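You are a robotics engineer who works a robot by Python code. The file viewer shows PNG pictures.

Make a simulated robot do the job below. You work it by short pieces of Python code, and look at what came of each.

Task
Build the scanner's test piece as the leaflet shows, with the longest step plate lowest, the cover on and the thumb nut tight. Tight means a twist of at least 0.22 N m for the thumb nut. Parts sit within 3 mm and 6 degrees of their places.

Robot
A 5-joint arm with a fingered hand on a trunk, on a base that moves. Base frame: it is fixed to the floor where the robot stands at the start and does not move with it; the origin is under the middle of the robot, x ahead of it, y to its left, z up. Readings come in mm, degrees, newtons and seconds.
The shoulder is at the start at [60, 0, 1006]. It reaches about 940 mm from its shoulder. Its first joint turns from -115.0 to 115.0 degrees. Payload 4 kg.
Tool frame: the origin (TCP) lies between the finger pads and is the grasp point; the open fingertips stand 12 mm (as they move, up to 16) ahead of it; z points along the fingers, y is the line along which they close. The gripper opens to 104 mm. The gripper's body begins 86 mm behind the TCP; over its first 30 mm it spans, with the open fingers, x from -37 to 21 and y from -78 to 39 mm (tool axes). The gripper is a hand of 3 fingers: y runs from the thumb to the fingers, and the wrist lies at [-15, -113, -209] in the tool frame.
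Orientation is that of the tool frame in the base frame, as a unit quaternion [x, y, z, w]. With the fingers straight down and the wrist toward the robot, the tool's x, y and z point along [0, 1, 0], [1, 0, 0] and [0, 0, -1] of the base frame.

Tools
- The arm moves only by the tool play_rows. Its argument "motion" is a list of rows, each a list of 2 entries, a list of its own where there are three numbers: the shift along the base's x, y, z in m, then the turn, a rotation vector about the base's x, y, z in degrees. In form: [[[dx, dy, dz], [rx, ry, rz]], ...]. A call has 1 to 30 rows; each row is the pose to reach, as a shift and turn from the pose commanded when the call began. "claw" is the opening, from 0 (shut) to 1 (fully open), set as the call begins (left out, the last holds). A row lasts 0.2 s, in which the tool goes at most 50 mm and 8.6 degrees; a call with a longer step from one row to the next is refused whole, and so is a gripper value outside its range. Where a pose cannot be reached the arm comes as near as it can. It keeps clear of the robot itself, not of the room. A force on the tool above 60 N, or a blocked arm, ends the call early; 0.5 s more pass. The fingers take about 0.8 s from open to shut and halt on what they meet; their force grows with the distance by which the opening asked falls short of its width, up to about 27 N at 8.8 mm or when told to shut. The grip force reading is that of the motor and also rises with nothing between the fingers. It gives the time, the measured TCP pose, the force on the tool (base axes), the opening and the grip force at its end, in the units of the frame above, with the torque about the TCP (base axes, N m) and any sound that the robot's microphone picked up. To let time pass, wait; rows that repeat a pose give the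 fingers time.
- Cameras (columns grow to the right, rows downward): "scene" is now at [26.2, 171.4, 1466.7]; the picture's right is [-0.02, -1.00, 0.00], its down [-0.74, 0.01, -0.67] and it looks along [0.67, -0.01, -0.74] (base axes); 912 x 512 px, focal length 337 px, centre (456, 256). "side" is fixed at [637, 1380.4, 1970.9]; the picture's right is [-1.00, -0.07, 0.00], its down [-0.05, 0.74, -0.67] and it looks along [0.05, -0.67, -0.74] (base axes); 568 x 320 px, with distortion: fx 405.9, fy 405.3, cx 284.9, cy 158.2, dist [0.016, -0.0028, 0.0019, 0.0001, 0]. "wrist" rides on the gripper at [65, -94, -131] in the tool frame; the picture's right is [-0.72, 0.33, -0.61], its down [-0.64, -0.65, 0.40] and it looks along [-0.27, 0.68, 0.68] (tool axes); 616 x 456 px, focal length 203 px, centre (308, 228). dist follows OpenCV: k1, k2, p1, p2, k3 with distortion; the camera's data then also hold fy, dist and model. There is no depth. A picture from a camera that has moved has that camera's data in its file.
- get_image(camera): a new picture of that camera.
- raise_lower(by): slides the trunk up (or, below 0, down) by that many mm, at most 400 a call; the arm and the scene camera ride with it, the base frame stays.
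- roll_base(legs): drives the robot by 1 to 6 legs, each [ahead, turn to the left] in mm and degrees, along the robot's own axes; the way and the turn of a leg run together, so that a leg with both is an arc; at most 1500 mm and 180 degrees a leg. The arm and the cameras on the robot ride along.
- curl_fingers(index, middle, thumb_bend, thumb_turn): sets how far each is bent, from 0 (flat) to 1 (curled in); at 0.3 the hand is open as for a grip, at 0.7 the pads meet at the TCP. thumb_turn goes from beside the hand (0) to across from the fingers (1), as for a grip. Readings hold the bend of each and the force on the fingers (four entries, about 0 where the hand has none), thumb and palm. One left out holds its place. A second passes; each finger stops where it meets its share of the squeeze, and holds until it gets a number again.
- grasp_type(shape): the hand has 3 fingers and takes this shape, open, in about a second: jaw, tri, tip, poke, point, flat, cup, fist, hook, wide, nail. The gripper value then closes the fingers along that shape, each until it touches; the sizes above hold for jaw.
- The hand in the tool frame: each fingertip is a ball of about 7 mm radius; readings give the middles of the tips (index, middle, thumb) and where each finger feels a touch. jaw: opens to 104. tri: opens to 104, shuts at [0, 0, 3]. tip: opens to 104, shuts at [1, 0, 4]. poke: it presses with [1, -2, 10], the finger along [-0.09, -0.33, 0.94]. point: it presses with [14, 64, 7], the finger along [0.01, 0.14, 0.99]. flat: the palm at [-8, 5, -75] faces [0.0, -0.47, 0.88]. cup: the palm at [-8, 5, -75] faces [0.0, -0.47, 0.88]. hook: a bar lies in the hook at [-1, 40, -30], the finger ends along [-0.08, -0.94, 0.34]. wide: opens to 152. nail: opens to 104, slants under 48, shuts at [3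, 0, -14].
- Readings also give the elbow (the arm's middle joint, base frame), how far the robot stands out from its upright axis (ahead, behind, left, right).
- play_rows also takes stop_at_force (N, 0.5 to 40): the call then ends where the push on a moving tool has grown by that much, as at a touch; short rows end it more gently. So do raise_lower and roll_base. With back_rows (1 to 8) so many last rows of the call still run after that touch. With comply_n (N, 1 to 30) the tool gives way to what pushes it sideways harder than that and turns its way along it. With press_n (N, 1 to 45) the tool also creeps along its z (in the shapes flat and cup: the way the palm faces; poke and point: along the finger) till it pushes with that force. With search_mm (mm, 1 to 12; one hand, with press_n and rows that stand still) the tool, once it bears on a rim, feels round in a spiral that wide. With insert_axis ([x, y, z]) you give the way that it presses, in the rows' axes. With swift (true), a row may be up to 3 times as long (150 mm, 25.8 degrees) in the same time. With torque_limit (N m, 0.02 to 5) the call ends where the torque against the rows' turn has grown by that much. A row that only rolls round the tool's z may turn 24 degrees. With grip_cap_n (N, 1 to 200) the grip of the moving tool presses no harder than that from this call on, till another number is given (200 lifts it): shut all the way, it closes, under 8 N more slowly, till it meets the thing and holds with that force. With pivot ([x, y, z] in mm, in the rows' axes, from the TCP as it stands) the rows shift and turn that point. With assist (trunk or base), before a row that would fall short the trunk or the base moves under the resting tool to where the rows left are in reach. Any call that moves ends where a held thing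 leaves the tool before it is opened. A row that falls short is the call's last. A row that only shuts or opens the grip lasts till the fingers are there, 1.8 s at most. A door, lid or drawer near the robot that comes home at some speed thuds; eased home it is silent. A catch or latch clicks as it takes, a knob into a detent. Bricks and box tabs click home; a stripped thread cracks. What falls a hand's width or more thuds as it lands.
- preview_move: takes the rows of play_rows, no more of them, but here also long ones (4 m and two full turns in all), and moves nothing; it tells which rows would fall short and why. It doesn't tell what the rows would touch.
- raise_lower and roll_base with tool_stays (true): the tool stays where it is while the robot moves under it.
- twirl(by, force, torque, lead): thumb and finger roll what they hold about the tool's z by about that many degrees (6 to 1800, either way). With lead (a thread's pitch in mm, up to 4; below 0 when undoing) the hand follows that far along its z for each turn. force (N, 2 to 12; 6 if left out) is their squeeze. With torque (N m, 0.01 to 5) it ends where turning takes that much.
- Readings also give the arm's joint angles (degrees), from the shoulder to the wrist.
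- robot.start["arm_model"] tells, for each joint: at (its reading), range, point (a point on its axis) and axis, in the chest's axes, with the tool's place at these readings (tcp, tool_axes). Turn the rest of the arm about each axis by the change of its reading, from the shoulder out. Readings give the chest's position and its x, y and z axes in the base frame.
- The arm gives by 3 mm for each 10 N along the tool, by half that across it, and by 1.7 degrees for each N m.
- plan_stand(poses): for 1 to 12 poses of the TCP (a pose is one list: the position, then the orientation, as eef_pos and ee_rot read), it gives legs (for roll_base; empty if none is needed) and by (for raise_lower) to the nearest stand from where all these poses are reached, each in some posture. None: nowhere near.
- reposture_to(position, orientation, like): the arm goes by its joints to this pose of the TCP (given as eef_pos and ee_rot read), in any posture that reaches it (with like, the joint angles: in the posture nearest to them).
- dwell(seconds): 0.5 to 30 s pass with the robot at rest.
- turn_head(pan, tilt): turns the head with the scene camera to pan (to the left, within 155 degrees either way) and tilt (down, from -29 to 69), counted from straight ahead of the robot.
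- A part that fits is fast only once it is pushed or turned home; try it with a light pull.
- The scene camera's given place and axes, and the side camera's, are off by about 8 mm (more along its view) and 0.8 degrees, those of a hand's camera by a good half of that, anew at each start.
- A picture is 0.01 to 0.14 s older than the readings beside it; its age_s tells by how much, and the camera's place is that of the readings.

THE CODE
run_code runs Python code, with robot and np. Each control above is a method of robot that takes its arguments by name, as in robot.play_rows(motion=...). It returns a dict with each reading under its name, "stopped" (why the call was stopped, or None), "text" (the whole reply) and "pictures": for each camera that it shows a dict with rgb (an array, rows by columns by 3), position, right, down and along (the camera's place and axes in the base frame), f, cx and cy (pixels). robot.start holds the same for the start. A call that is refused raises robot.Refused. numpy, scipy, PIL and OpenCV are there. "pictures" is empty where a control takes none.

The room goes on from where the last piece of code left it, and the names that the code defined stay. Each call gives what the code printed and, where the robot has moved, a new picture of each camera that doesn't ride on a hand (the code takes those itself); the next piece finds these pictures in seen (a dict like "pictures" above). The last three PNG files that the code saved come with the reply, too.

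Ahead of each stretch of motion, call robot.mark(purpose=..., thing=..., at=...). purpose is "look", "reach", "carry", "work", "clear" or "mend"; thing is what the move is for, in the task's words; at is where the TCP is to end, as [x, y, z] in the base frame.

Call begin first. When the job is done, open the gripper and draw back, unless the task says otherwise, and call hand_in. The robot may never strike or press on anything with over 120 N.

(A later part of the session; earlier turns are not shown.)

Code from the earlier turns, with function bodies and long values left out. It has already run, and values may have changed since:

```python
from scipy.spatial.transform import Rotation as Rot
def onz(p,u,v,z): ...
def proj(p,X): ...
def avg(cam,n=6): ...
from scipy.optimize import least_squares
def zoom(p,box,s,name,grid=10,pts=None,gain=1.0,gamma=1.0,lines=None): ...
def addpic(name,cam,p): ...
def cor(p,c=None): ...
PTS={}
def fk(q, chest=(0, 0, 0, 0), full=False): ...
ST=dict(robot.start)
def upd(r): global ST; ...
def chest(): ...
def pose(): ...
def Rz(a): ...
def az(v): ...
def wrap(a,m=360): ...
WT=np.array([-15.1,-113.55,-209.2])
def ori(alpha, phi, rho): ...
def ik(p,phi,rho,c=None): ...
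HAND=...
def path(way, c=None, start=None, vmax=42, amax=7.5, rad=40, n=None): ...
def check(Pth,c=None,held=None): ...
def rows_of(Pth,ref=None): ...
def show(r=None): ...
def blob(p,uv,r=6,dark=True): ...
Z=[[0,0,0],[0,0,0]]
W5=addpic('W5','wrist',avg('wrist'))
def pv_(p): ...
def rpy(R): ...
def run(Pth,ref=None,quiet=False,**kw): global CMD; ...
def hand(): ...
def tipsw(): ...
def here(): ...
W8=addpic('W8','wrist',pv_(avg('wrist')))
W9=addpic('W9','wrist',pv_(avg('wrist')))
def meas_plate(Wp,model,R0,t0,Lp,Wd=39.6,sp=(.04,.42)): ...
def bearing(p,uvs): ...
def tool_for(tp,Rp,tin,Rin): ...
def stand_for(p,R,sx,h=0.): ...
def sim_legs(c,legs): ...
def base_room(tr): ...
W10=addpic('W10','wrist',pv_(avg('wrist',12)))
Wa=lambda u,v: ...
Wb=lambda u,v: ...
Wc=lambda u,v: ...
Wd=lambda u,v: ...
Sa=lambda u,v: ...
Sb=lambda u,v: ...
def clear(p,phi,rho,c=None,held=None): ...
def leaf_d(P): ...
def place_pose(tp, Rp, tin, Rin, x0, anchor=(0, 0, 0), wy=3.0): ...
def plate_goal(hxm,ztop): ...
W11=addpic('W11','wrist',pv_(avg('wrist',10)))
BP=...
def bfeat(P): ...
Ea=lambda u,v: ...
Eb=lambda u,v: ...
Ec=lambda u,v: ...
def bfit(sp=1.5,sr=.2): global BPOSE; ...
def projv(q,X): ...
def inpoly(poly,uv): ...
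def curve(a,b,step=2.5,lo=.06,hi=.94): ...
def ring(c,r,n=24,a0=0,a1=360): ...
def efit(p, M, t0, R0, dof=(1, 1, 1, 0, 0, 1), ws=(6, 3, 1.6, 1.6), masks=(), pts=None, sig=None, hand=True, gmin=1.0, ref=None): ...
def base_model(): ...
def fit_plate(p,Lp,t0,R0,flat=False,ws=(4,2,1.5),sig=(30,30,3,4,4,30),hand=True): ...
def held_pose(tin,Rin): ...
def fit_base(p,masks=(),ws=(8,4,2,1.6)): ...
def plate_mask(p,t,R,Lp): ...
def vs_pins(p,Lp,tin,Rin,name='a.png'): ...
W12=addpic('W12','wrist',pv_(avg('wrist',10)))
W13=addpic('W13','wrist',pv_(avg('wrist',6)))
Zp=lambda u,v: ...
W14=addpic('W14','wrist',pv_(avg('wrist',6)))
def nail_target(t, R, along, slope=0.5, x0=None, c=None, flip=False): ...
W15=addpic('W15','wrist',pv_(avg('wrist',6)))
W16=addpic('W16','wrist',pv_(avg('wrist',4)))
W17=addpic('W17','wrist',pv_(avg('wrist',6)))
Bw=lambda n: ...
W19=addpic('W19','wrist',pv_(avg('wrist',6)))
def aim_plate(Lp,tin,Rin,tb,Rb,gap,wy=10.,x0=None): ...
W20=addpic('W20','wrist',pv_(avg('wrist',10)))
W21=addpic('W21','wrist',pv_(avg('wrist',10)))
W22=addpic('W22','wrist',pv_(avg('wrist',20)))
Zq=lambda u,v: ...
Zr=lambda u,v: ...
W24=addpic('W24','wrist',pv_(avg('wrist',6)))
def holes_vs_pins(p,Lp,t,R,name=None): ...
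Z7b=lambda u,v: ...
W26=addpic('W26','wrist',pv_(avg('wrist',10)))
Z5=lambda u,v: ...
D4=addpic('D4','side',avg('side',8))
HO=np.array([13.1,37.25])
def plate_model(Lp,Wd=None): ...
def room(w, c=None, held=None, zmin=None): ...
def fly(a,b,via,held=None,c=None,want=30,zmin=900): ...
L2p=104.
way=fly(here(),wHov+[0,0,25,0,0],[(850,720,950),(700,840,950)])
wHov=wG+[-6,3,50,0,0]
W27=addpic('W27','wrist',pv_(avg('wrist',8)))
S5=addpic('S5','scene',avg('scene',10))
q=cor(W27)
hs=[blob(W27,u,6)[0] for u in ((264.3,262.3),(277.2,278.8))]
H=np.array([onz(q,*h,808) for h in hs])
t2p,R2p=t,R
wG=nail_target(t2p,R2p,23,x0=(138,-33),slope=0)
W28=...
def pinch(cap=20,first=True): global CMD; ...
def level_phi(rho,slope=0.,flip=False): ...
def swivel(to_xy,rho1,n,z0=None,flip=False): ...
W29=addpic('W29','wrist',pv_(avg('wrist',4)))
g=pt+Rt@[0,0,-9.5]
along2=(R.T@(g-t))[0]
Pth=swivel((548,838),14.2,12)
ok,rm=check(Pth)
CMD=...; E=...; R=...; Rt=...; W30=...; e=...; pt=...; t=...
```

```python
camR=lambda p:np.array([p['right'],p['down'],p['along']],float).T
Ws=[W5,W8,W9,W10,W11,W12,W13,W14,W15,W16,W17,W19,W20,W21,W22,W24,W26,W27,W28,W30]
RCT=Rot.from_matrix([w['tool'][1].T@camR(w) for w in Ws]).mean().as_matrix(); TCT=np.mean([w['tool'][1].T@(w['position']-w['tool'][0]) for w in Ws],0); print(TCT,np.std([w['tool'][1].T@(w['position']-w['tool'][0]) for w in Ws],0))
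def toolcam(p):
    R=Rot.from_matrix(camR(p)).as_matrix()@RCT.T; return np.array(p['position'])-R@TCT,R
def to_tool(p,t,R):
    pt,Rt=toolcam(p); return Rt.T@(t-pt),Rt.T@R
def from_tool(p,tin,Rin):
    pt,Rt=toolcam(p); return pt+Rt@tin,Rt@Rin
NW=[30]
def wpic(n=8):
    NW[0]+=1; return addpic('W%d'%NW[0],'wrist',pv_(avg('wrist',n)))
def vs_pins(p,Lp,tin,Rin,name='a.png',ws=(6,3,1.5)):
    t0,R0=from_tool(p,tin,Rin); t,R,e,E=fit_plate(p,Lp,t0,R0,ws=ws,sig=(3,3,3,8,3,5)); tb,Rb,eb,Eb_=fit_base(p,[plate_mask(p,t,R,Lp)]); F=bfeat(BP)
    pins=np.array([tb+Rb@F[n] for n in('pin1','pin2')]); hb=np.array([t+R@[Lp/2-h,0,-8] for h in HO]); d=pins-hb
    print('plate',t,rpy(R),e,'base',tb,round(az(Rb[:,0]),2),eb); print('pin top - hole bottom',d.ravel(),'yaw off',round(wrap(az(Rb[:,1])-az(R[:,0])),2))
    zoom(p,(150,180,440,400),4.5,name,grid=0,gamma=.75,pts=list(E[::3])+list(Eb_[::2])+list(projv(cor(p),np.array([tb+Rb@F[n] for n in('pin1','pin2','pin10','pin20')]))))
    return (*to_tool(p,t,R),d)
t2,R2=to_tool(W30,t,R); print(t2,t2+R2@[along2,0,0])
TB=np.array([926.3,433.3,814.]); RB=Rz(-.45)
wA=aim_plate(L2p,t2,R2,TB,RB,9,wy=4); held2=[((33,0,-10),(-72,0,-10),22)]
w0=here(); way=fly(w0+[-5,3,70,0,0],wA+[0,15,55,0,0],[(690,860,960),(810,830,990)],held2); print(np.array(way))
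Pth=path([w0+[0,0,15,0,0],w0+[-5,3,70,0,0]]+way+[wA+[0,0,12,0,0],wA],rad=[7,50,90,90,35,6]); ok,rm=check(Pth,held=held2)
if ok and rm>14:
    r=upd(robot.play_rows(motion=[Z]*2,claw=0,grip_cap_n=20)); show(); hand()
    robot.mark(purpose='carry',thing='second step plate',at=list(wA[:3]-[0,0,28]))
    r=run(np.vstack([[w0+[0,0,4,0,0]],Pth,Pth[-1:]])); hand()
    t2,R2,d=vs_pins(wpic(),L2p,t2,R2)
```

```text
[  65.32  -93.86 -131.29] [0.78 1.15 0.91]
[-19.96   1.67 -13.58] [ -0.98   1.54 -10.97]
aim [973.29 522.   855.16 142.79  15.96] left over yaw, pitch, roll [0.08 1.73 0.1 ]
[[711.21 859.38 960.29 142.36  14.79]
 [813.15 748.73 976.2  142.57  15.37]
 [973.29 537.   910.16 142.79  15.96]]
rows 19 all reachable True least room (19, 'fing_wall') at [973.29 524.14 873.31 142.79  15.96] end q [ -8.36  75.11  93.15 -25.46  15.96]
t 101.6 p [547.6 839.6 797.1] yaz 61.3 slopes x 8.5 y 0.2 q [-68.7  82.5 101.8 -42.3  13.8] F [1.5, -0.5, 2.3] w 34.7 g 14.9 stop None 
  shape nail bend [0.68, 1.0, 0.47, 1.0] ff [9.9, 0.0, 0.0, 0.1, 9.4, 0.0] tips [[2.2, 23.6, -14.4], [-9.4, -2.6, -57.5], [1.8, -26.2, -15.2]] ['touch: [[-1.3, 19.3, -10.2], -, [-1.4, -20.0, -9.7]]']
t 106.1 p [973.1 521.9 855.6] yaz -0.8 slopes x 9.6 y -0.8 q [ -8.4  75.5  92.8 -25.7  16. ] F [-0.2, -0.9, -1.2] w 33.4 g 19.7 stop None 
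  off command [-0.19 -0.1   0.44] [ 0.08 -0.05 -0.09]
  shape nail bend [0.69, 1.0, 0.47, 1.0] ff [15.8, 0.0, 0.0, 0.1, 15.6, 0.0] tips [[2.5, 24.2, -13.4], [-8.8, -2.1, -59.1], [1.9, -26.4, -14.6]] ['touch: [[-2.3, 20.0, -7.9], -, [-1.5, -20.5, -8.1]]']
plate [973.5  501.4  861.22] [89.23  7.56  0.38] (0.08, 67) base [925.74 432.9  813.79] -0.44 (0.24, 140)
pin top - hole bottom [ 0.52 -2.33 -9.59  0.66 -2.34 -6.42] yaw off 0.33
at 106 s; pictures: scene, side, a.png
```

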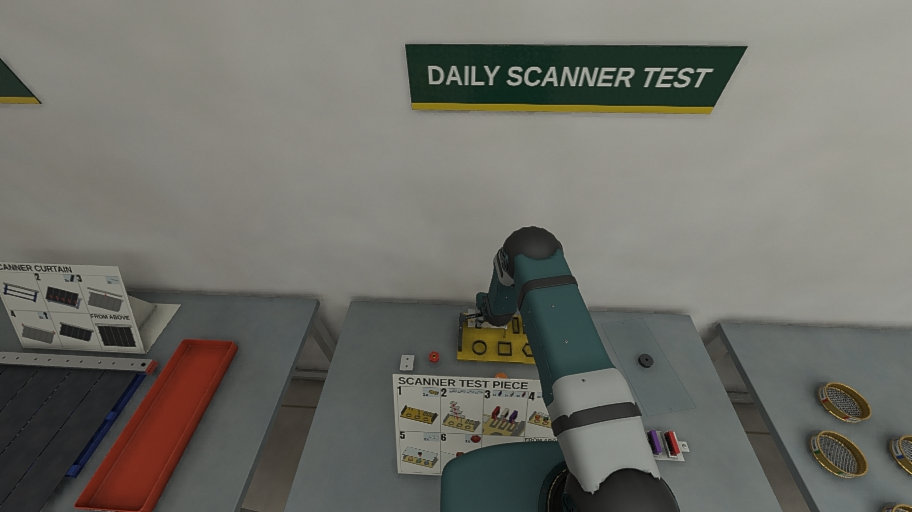

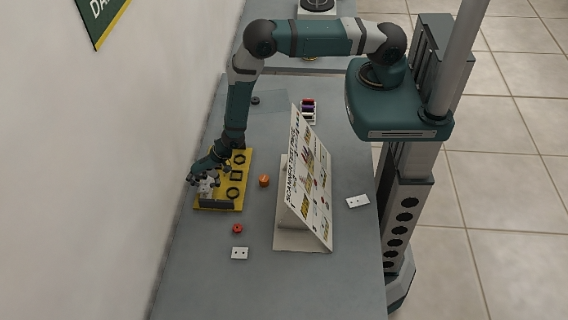

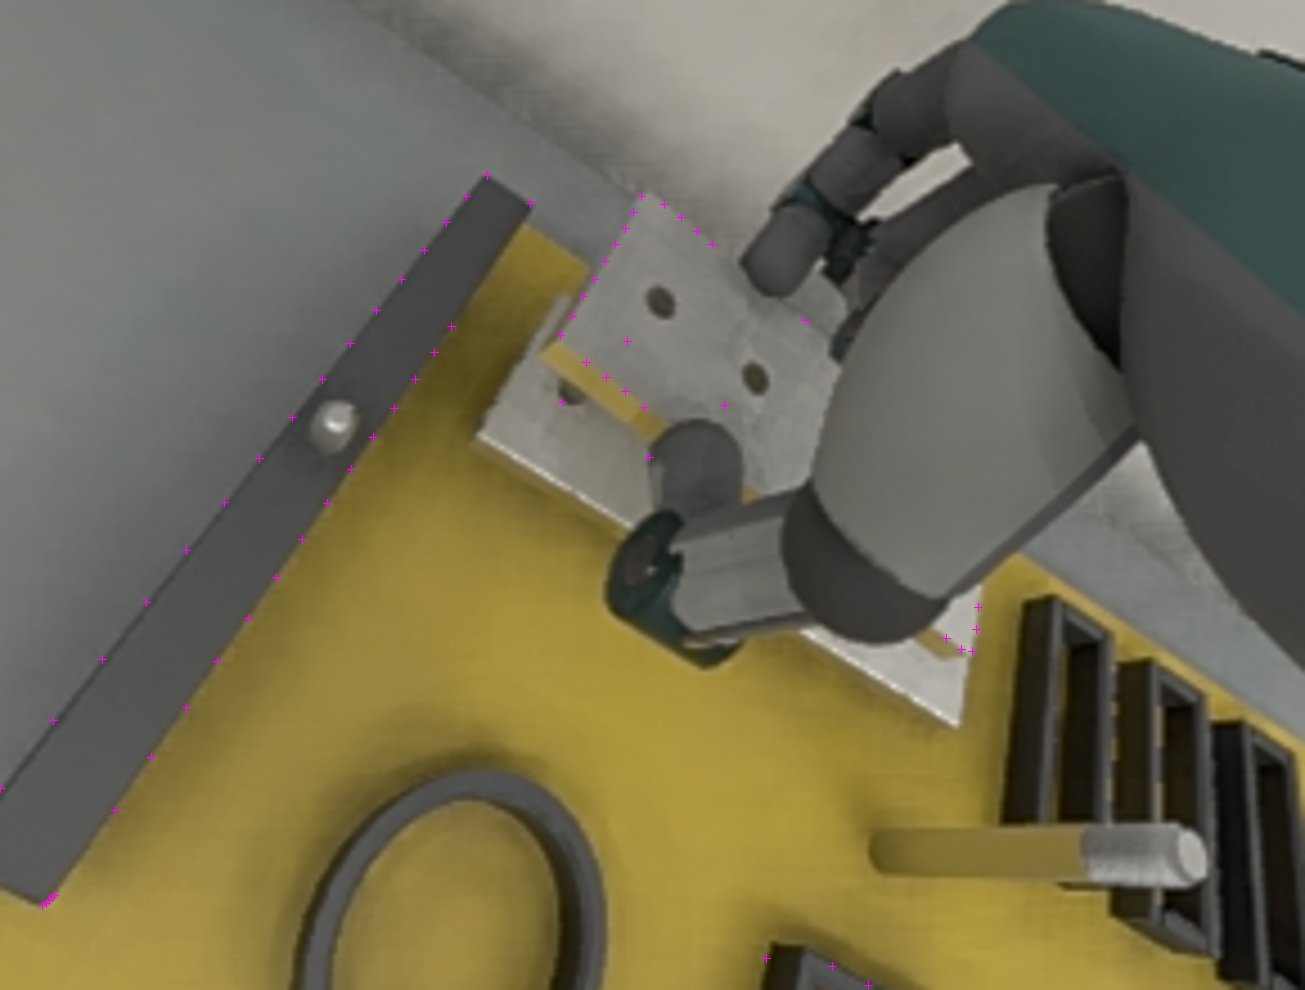

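```python
robot.mark(purpose='work',thing='second step plate',at=[973.9,519.9,820])
w0=here(); d=np.array([.6,-2.1,-2.5,0,0]); r=run([w0+d*k for k in (.7,1,1)])
t2,R2,d=vs_pins(wpic(),L2p,t2,R2)
dd=np.array([d[:,0].mean(),d[:,1].mean()+.3]); dd=np.where(np.abs(dd)<.3,0,dd); print(dd)
if np.linalg.norm(dd)<2:
    w0=here()+np.r_[dd,0,0,0]
    r=run([w0-[0,0,dz,0,0] for dz in np.r_[1,np.arange(3,20,2.)]],stop_at_force=7); hand()
    Wp=wpic(6); zoom(Wp,(230,195,420,360),7,'b.png',gamma=.8)
```

```text
t 106.8 p [973.5 520.3 851.3] yaz -0.8 slopes x 9.4 y -0.7 q [ -8.1  75.8  92.6 -25.9  15.7] F [-0.4, 0.7, -1.1] w 33.4 g 19.6 stop None 
  off command [-0.39  0.4  -1.36] [-0.17 -0.13  0.13]
plate [974.42 498.72 859.54] [89.22  7.61  0.63] (0.09, 68) base [926.68 432.88 814.37] -0.41 (0.21, 140)
pin top - hole bottom [ 0.53  0.35 -7.38  0.68  0.34 -4.18] yaw off 0.37
[0.61 0.64]
t 109.2 p [976.2 521.7 834.4] yaz -0.7 slopes x 9.6 y -0.5 q [ -8.2  78.9  89.7 -26.   15.7] F [-0.4, 2.6, 0.8] w 33.4 g 20.2 stop None 
  off command [1.7  1.16 0.74] [-0.   -0.31  0.26]
  shape nail bend [0.69, 1.0, 0.47, 1.0] ff [15.9, 0.0, 0.0, 0.0, 16.0, 0.0] tips [[2.5, 24.2, -13.4], [-8.8, -2.1, -59.1], [1.2, -25.6, -15.0]] ['touch: [[-2.2, 20.2, -7.1], -, [-1.4, -19.8, -7.2]]']
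at 109 s; pictures: scene, side, a.png, b.png
```

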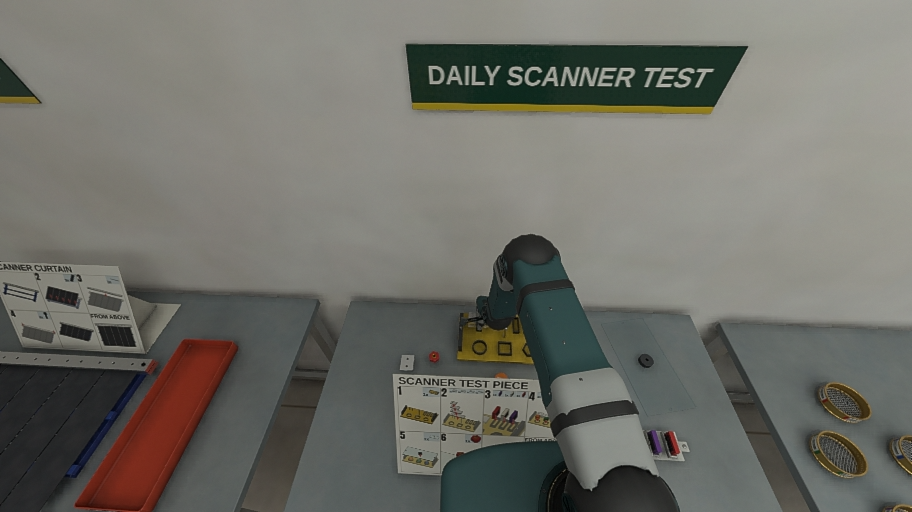

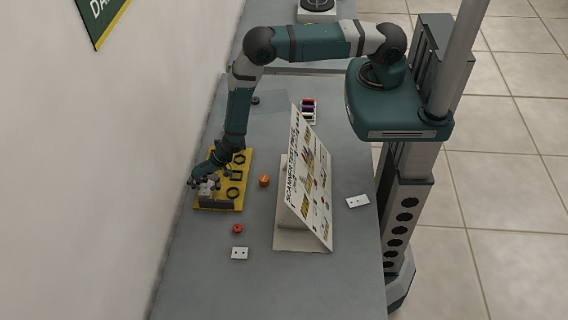

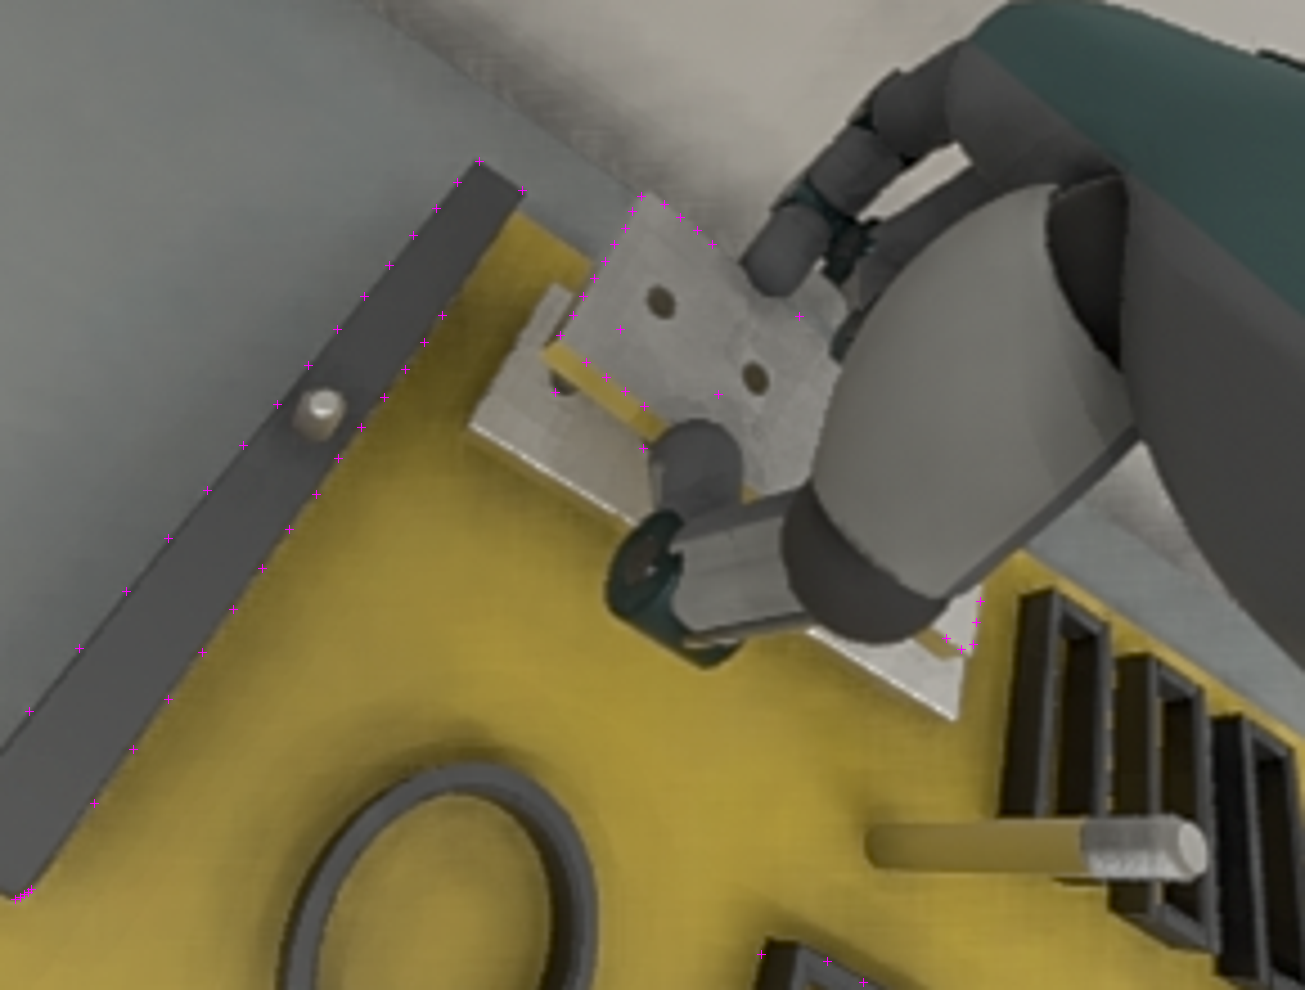

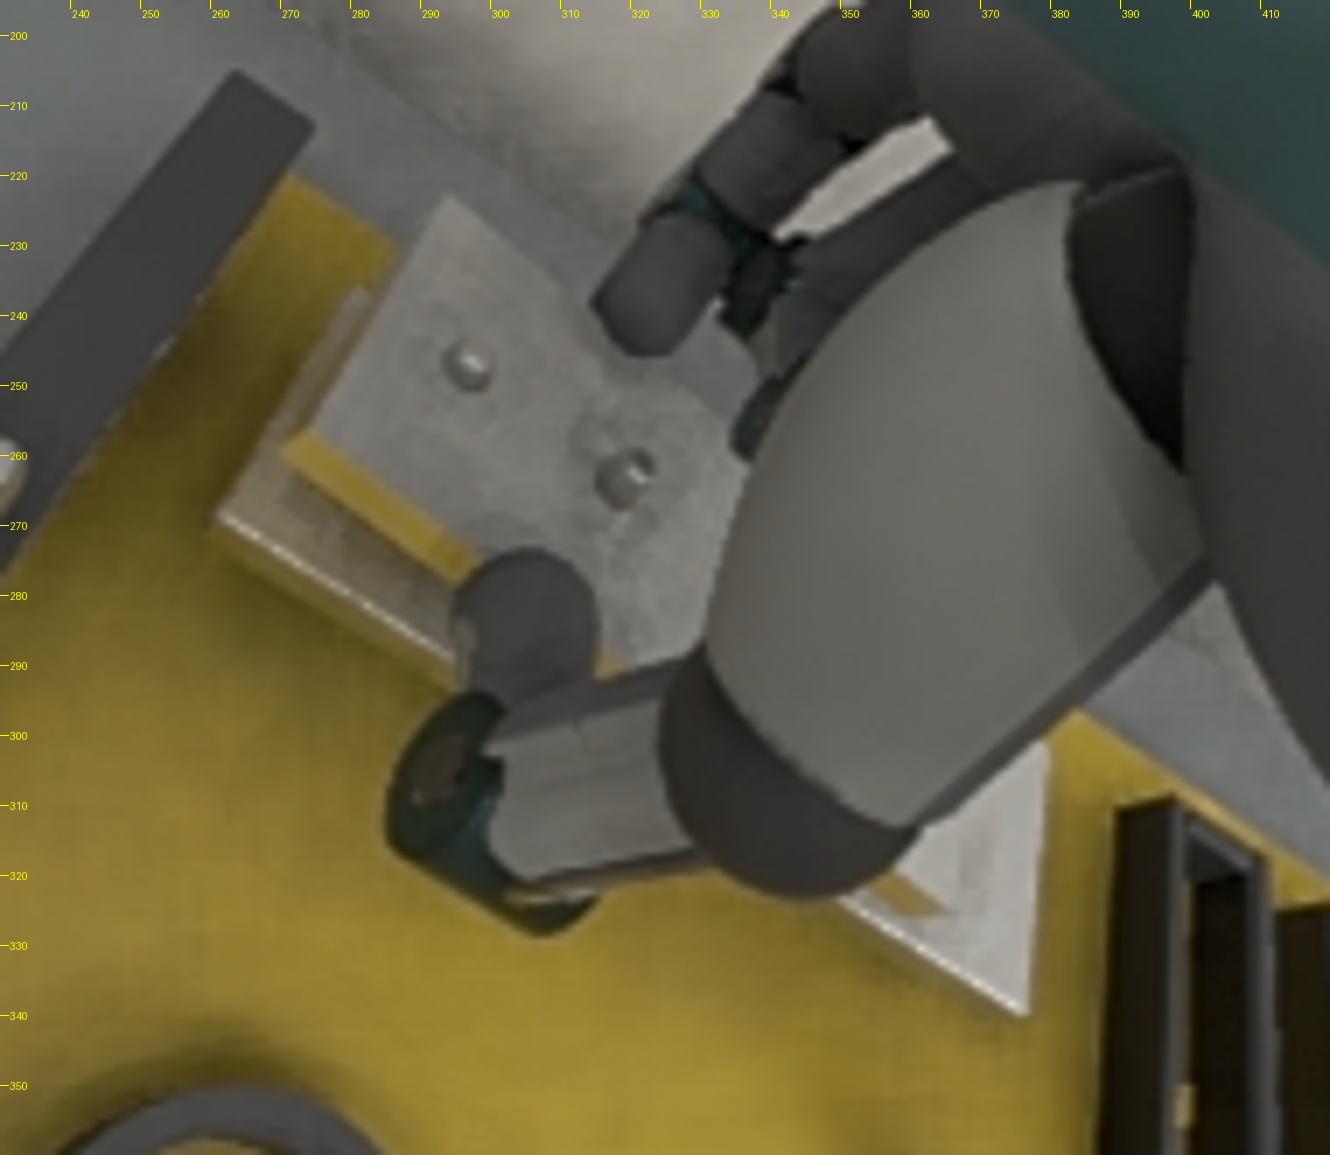

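```python
w0=here()+[0,.3,0,0,0]
r=run([w0-[0,0,dz,0,0] for dz in (3,6,9,11,13)],stop_at_force=6); hand()
robot.mark(purpose='clear',thing='second step plate',at=[965,523,900])
w0=here()
r=run([w0+[0,0,dz,0,0] for dz in (1,2.5,4,6)],claw=50/104); hand()
r=run(path([w0+[-1,0,40,0,0],w0+[-10,3,80,0,0]],vmax=30))
Wp=wpic(8); zoom(Wp,(150,220,410,420),5,'b.png',gamma=.8)
tb,Rb,eb,_=fit_base(Wp); print(tb,eb)
t,R,e,E=fit_plate(Wp,L2p,tb+Rb@[48,106.2+13.1-52,16],Rb@Rz(90),ws=(2,1.5),sig=(2,2,3,5,5,5)); print(Rb.T@(t-tb),rpy(R),e)
```

```text
t 110.7 p [975.3 521.3 818.7] yaz -0.7 slopes x 9.6 y -0.5 q [ -8.2  81.   87.8 -26.3  15.8] F [-0.9, -0.9, -0.3] w 33.4 g 19.9 stop None 
  off command [ 0.8   0.46 -1.96] [-0.   -0.31  0.2 ]
  shape nail bend [0.69, 1.0, 0.47, 1.0] ff [16.1, 0.0, 0.0, 0.1, 16.3, 0.1] tips [[2.5, 24.2, -13.4], [-8.8, -2.1, -59.1], [1.2, -25.6, -15.0]] ['touch: [[-2.5, 20.1, -8.6], -, [-1.8, -20.8, -7.6]]']
t 111.9 p [974.6 521.  826. ] yaz -0.7 slopes x 9.6 y -0.5 q [ -8.2  80.2  88.6 -26.2  15.8] F [0.3, 0.8, 0.1] w 50.0 g 0.0 stop None 
  off command [ 0.1   0.16 -0.66] [-0.   -0.31  0.19]
  shape nail bend [0.58, 0.94, 0.38, 1.0] ff [0.1, 0.0, 0.1, 0.0, 0.0, 0.1] tips [[1.7, 32.1, -11.7], [-9.2, -3.8, -48.0], [0.5, -33.0, -13.2]] []
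t 113.2 p [964.8 523.3 899.3] yaz -0.3 slopes x 9.5 y -0.8 q [ -8.6  67.6 100.5 -25.3  15.8] F [0.0, -0.8, -0.4] w 49.9 g 0.2 stop None 
  off command [ 0.3  -0.54 -1.36] [-0.08 -0.09  0.02]
[925.58 434.35 814.83] (0.23, 202)
[47.94 67.11 15.06] [89.67  0.44 -1.4 ] (0.03, 80)
at 113 s; pictures: scene, side, b.png
```

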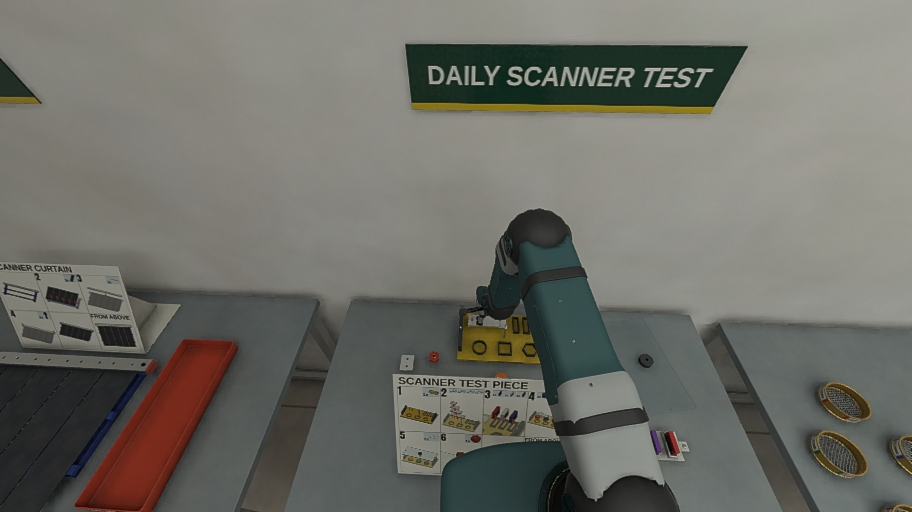

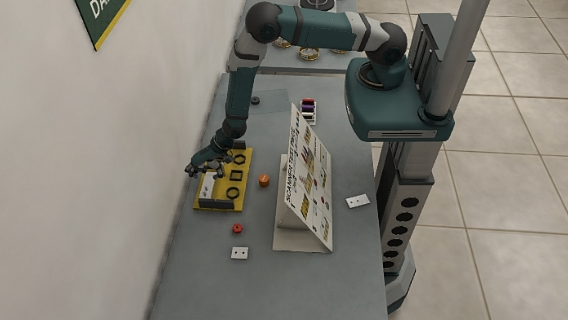

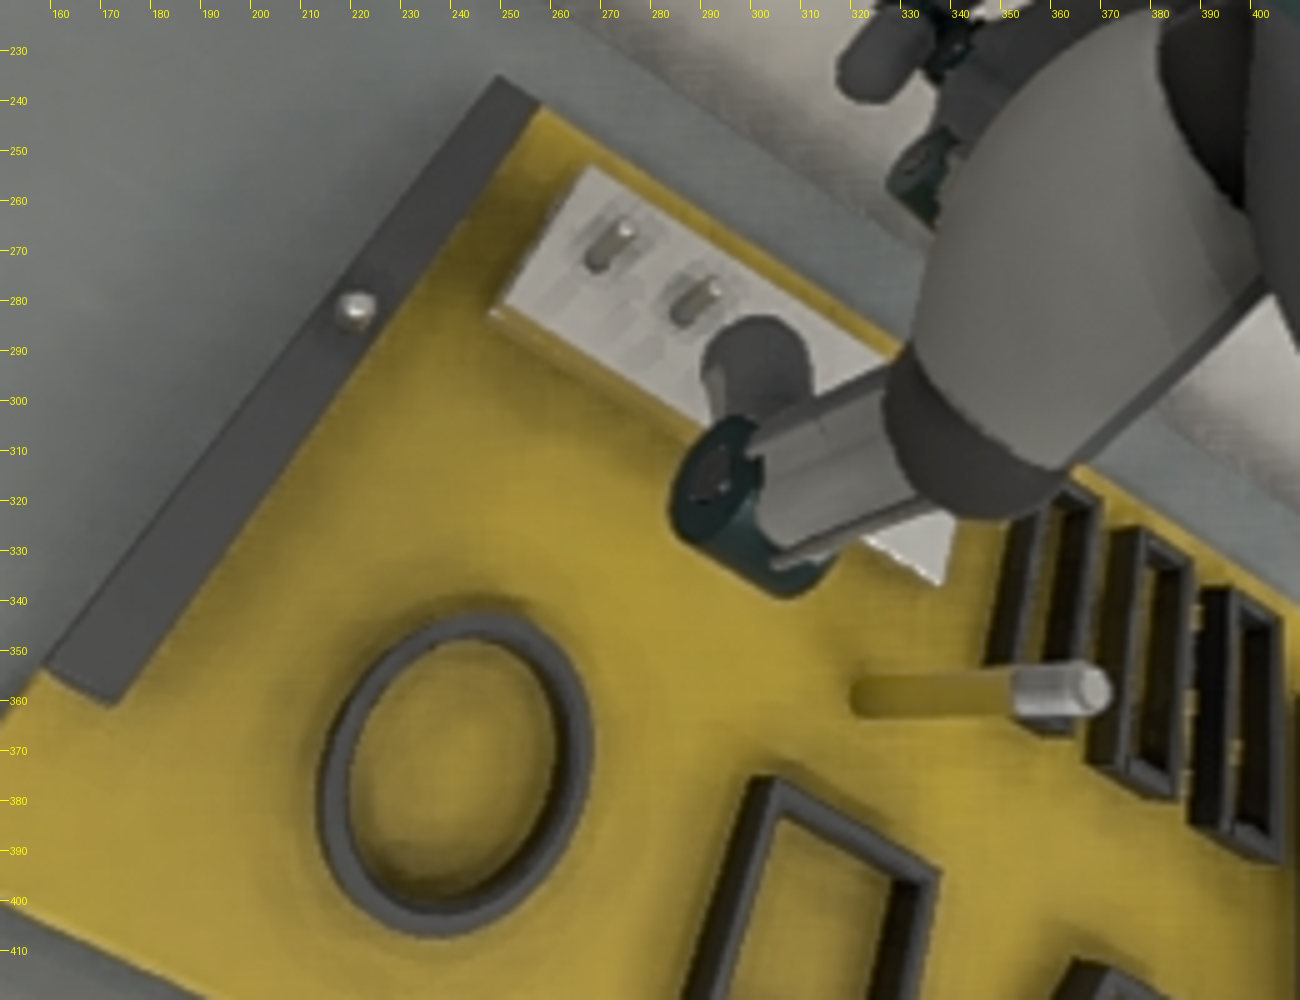

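```python
def clear(p,phi,rho,c=None,held=None):
    c=chest() if c is None else c; p=np.array(p,float); q,R,al,ok=ik(p,phi,rho,c); _,_,pts=fk(q,c,True); out={}
    segs=[('upper',pts[1],pts[2],48),('fore',pts[2],pts[3],35),('wristball',pts[3],pts[3]+[0,0,.1],38)]+[(n,p+R@np.array(a,float),p+R@np.array(b,float),r) for n,a,b,r in HAND]
    if held: segs+=[('held',p+R@np.array(a,float),p+R@np.array(b,float),r) for a,b,r in held]
    box=lambda Q,lo,hi:np.linalg.norm(np.maximum(0,np.maximum(np.array(lo)-Q,Q-np.array(hi))),axis=1)
    for n,a,b,r in segs:
        P=a+np.linspace(0,1,25)[:,None]*(b-a); out[n]=leaf_d(P).min()-r
        out[n+'_wall']=1066-P[:,0].max()-r
        if n in('cam','wrist','palm','fore'): out[n+'_tab']=P[:,2].min()-r-800
        Q=(P-np.array(c[:3]))@Rz(c[3])
        if n!='upper': out[n+'_chest']=box(Q,[-200,-135,-215],[175,215,-85]).min()-r; out[n+'_col']=box(Q,[-200,-135,-1400],[-50,135,300]).min()-r
        out[n+'_mast']=box(Q,[-30,171,-100],[-30,171,520]).min()-r-38
    k=min(out,key=out.get); return round(out[k]),k,ok
HAND[0]=('wrist',WT,(-8,-30,-105),33)
def room(w,c=None,held=None):
    r,k,ok=clear(w[:3],w[3],w[4],c,held); return r+(25 if k.endswith('_wall') else 0)-(0 if ok else 60)
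t3p=np.array([441,517,808.]); R3p=Rz(22.6); L3p=78.
w3=nail_target(t3p,R3p,10,x0=(220,140),slope=0); q,R,al,ok=ik(w3[:3],*w3[3:]); print(w3,q,al,ok,'t',np.degrees(np.arcsin(R[2,0])),clear(w3[:3],*w3[3:]),np.array(fk(q,chest(),True)[2]))
for dz in (50,100,200): print(dz,clear(w3[:3]+[0,0,dz],*w3[3:]),ik(w3[:3]+[0,0,dz],*w3[3:])[0])
t4p=np.array([826,742.5,808.])
for skew in (15,20,25,30):
  for sl in (0,-4):
    w=nail_target(t4p,Rz(181.5-skew),0,x0=(140,-30),slope=sl); R=ik(w[:3],*w[3:])[1]; print(skew,sl,w,'t',round(np.degrees(np.arcsin(R[2,0]))),clear(w[:3],*w[3:]))
```

```text
[445.4  518.18 796.49 229.85 129.48] [-70.98  87.27 106.11  36.47 129.48] 74.5634780634988 True t -36.15404385571408 (3, 'cam', True) [[ 425.89  381.35 1249.2 ]
 [ 425.88  381.34 1349.2 ]
 [ 516.56  709.81 1328.02]
 [ 504.38  665.71  974.45]
 [ 490.15  614.15  929.21]]
50 (28, 'cam', True) [-70.98  78.86 114.43  36.56 129.48]
100 (35, 'fore_chest', True) [-70.98  70.19 121.77  37.89 129.48]
200 (-20, 'wrist_chest', True) [-70.98  51.56 133.49  44.8  129.48]
15 0 [830.63 742.   795.93 133.88 -43.57] t -30 (-28, 'cam', True)
15 -4 [830.12 741.53 795.7  138.72 -43.45] t -27 (-28, 'cam', True)
20 0 [829.84 741.85 795.53 136.63 -37.09] t -24 (-28, 'cam', True)
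20 -4 [829.33 741.38 795.37 141.23 -36.99] t -22 (-28, 'cam', True)
25 0 [829.12 741.8  795.25 138.73 -30.85] t -20 (-28, 'cam', True)
25 -4 [828.62 741.34 795.13 143.13 -30.77] t -18 (-28, 'cam', True)
30 0 [828.47 741.84 795.04 140.31 -24.78] t -16 (-28, 'cam', True)
30 -4 [827.97 741.39 794.96 144.57 -24.72] t -14 (-28, 'cam', True)
at 113 s; pictures: none, as the robot has not moved
```

```python
for al_ in (-4,0,4):
    w3=nail_target(t3p,R3p,al_,x0=(220,140),slope=0); q,R,al,ok=ik(w3[:3],*w3[3:]); print(al_,w3,q,'t',np.degrees(np.arcsin(R[2,0])),clear(w3[:3],*w3[3:]),w3[:3]+R@TCT)
w3=nail_target(t3p,R3p,0,x0=(220,140),slope=0); wHov=w3+[-4,6,48,0,0]
way=fly(here(),wHov+[0,25,35,0,0],[(820,800,980),(640,860,980),(480,720,960)],want=35); print(np.array(way))
Pth=path(way+[wHov],rad=[90,90,90,25]); check(Pth); print([clear(w[:3],*w[3:])[:2] for w in Pth[::2]])
print(robot.preview_move(motion=rows_of(Pth[:30],CMD))['text'])
zoom(D4,(270,110,400,260),8,'a.png',gamma=.8)
```

```text
-4 [433.69 513.31 795.69 224.46 140.18] [-78.27  85.43 112.05  26.97 140.18] t -26.64962403842545 (27, 'palm_tab', True) [505.84 645.05 883.73]
0 [437.04 514.7  795.88 225.82 137.08] [-76.08  85.83 110.58  29.42 137.08] t -29.23870279694063 (25, 'cam', True) [512.75 647.93 878.54]
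4 [440.38 516.09 796.11 227.32 134.02] [-73.98  86.32 108.93  32.07 134.02] t -31.920022263791978 (16, 'cam', True) [519.54 650.76 873.01]
[[817.76 700.68 978.37 163.55  46.24]
 [641.15 859.9  979.76 184.31  76.52]
 [478.38 719.38 959.38 205.06 106.8 ]
 [433.04 545.7  878.88 225.82 137.08]]
rows 23 all reachable True least room (22, 'fing') at [532.96 766.45 966.19 198.11  96.65] end q [-78.16  77.54 117.64  30.64 137.08]
[(44, 'fing_wall'), (91, 'palm_wall'), (96, 'thumb'), (48, 'thumb'), (37, 'thumb'), (57, 'wrist'), (49, 'palm'), (22, 'fing'), (53, 'upper_mast'), (46, 'upper_mast'), (36, 'upper_mast'), (37, 'upper_mast')]
every row is in reach
fingertips at the last pose, as now bent (base frame): [[453.0, 495.0, 853.0], [446.0, 532.0, 888.0], [426.0, 554.0, 854.0]]
at 113 s; pictures: scene, side, a.png
```

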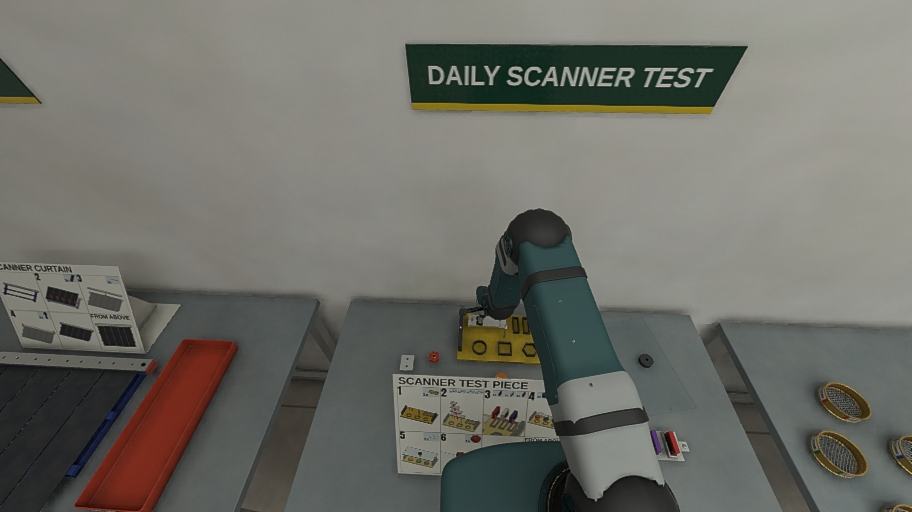

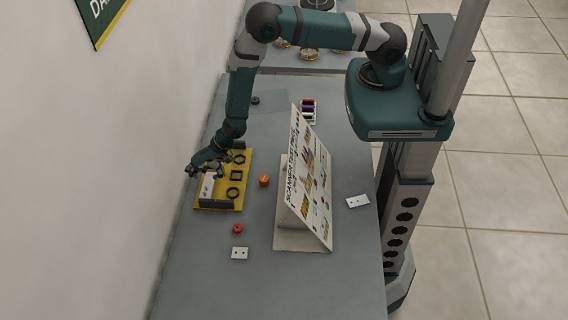

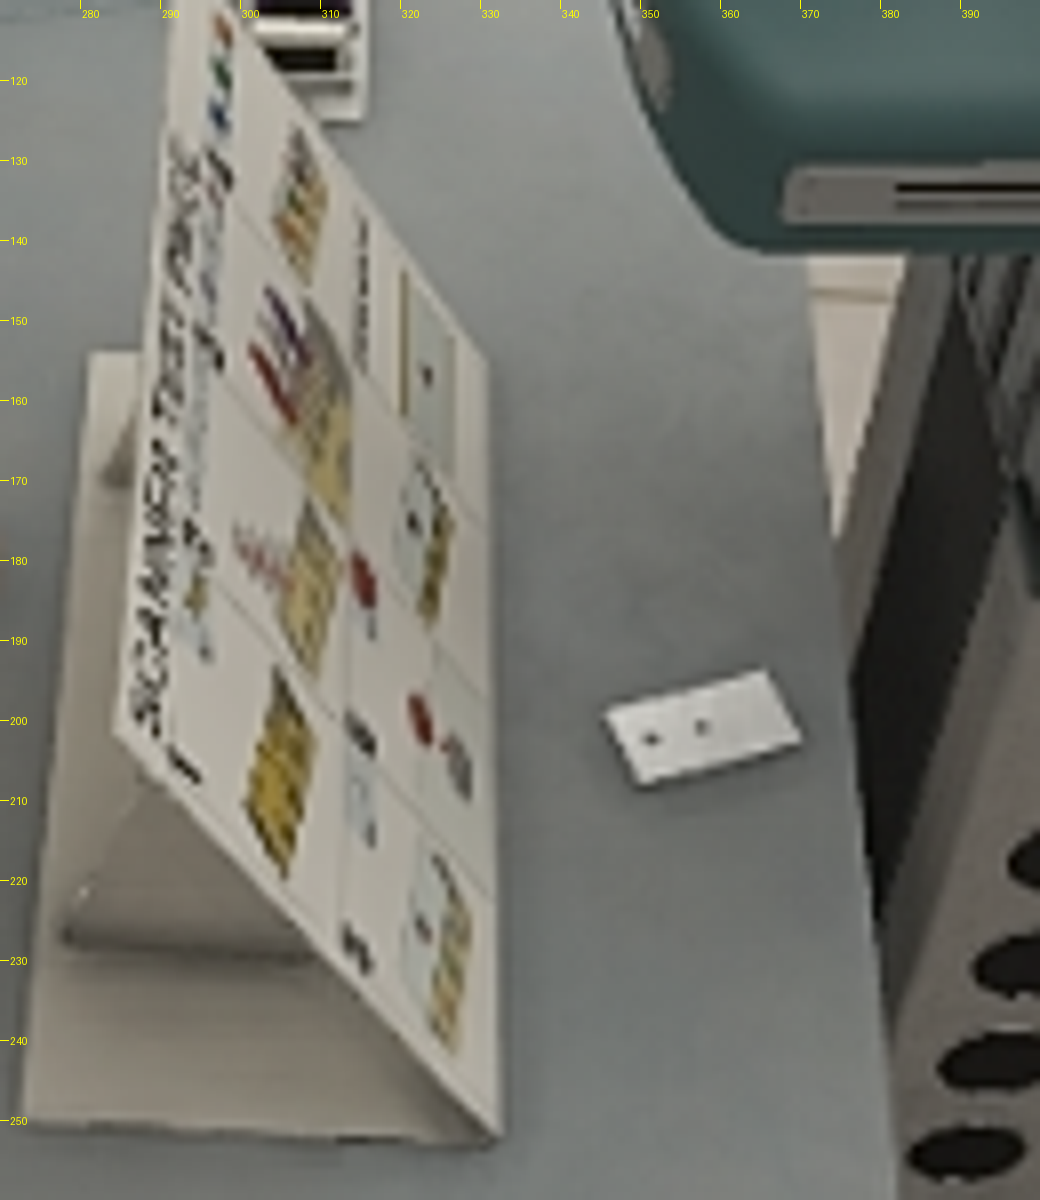

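```python
w3=nail_target(t3p,R3p,2,x0=(220,140),slope=0); wHov=w3+[-4,6,48,0,0]
way2=[here()+[-20,25,40,2,2],way[0]+[5,10,0,0,0],way[1]+[0,15,0,0,0],way[2]+[-18,15,0,0,0],wHov+[0,25,35,0,0],wHov]
Pth=path(way2,rad=[30,90,90,90,25]); ok,rm=check(Pth)
if ok and rm>25:
    robot.mark(purpose='reach',thing='third step plate',at=list(w3[:3]))
    r=run(Pth,claw=54/104)
    Wp=wpic(); q=cor(Wp)
    zoom(Wp,(0,0,616,456),2,'a.png',grid=50,lines=[projv(q,plate_model(L3p)[1]@R3p.T+t3p)])
    t,R,e,E=fit_plate(Wp,L3p,t3p,R3p,flat=True,ws=(5,2.5,1.5)); print(t,rpy(R),e)
    zoom(Wp,(225,220,335,340),9,'b.png',gamma=.8,pts=E[::2])
```

```text
rows 24 all reachable True least room (37, 'upper_mast') at [436.37 558.02 883.49 225.17 133.69] end q [-77.12  77.8  116.87  31.89 135.54]
t 118.4 p [433.7 521.8 844.2] yaz -65.3 slopes x -30.9 y 0.1 q [-76.9  78.3 116.3  32.3 135.2] F [-0.2, 0.4, 0.8] w 53.8 g 0.1 stop None 
  off command [-1.01  0.4   0.21] [-0.25  0.27  0.11]
[439.34 513.71 808.  ] [20.6  0.   0. ] (0.15, 154)
at 118 s; pictures: scene, side, a.png, b.png
```

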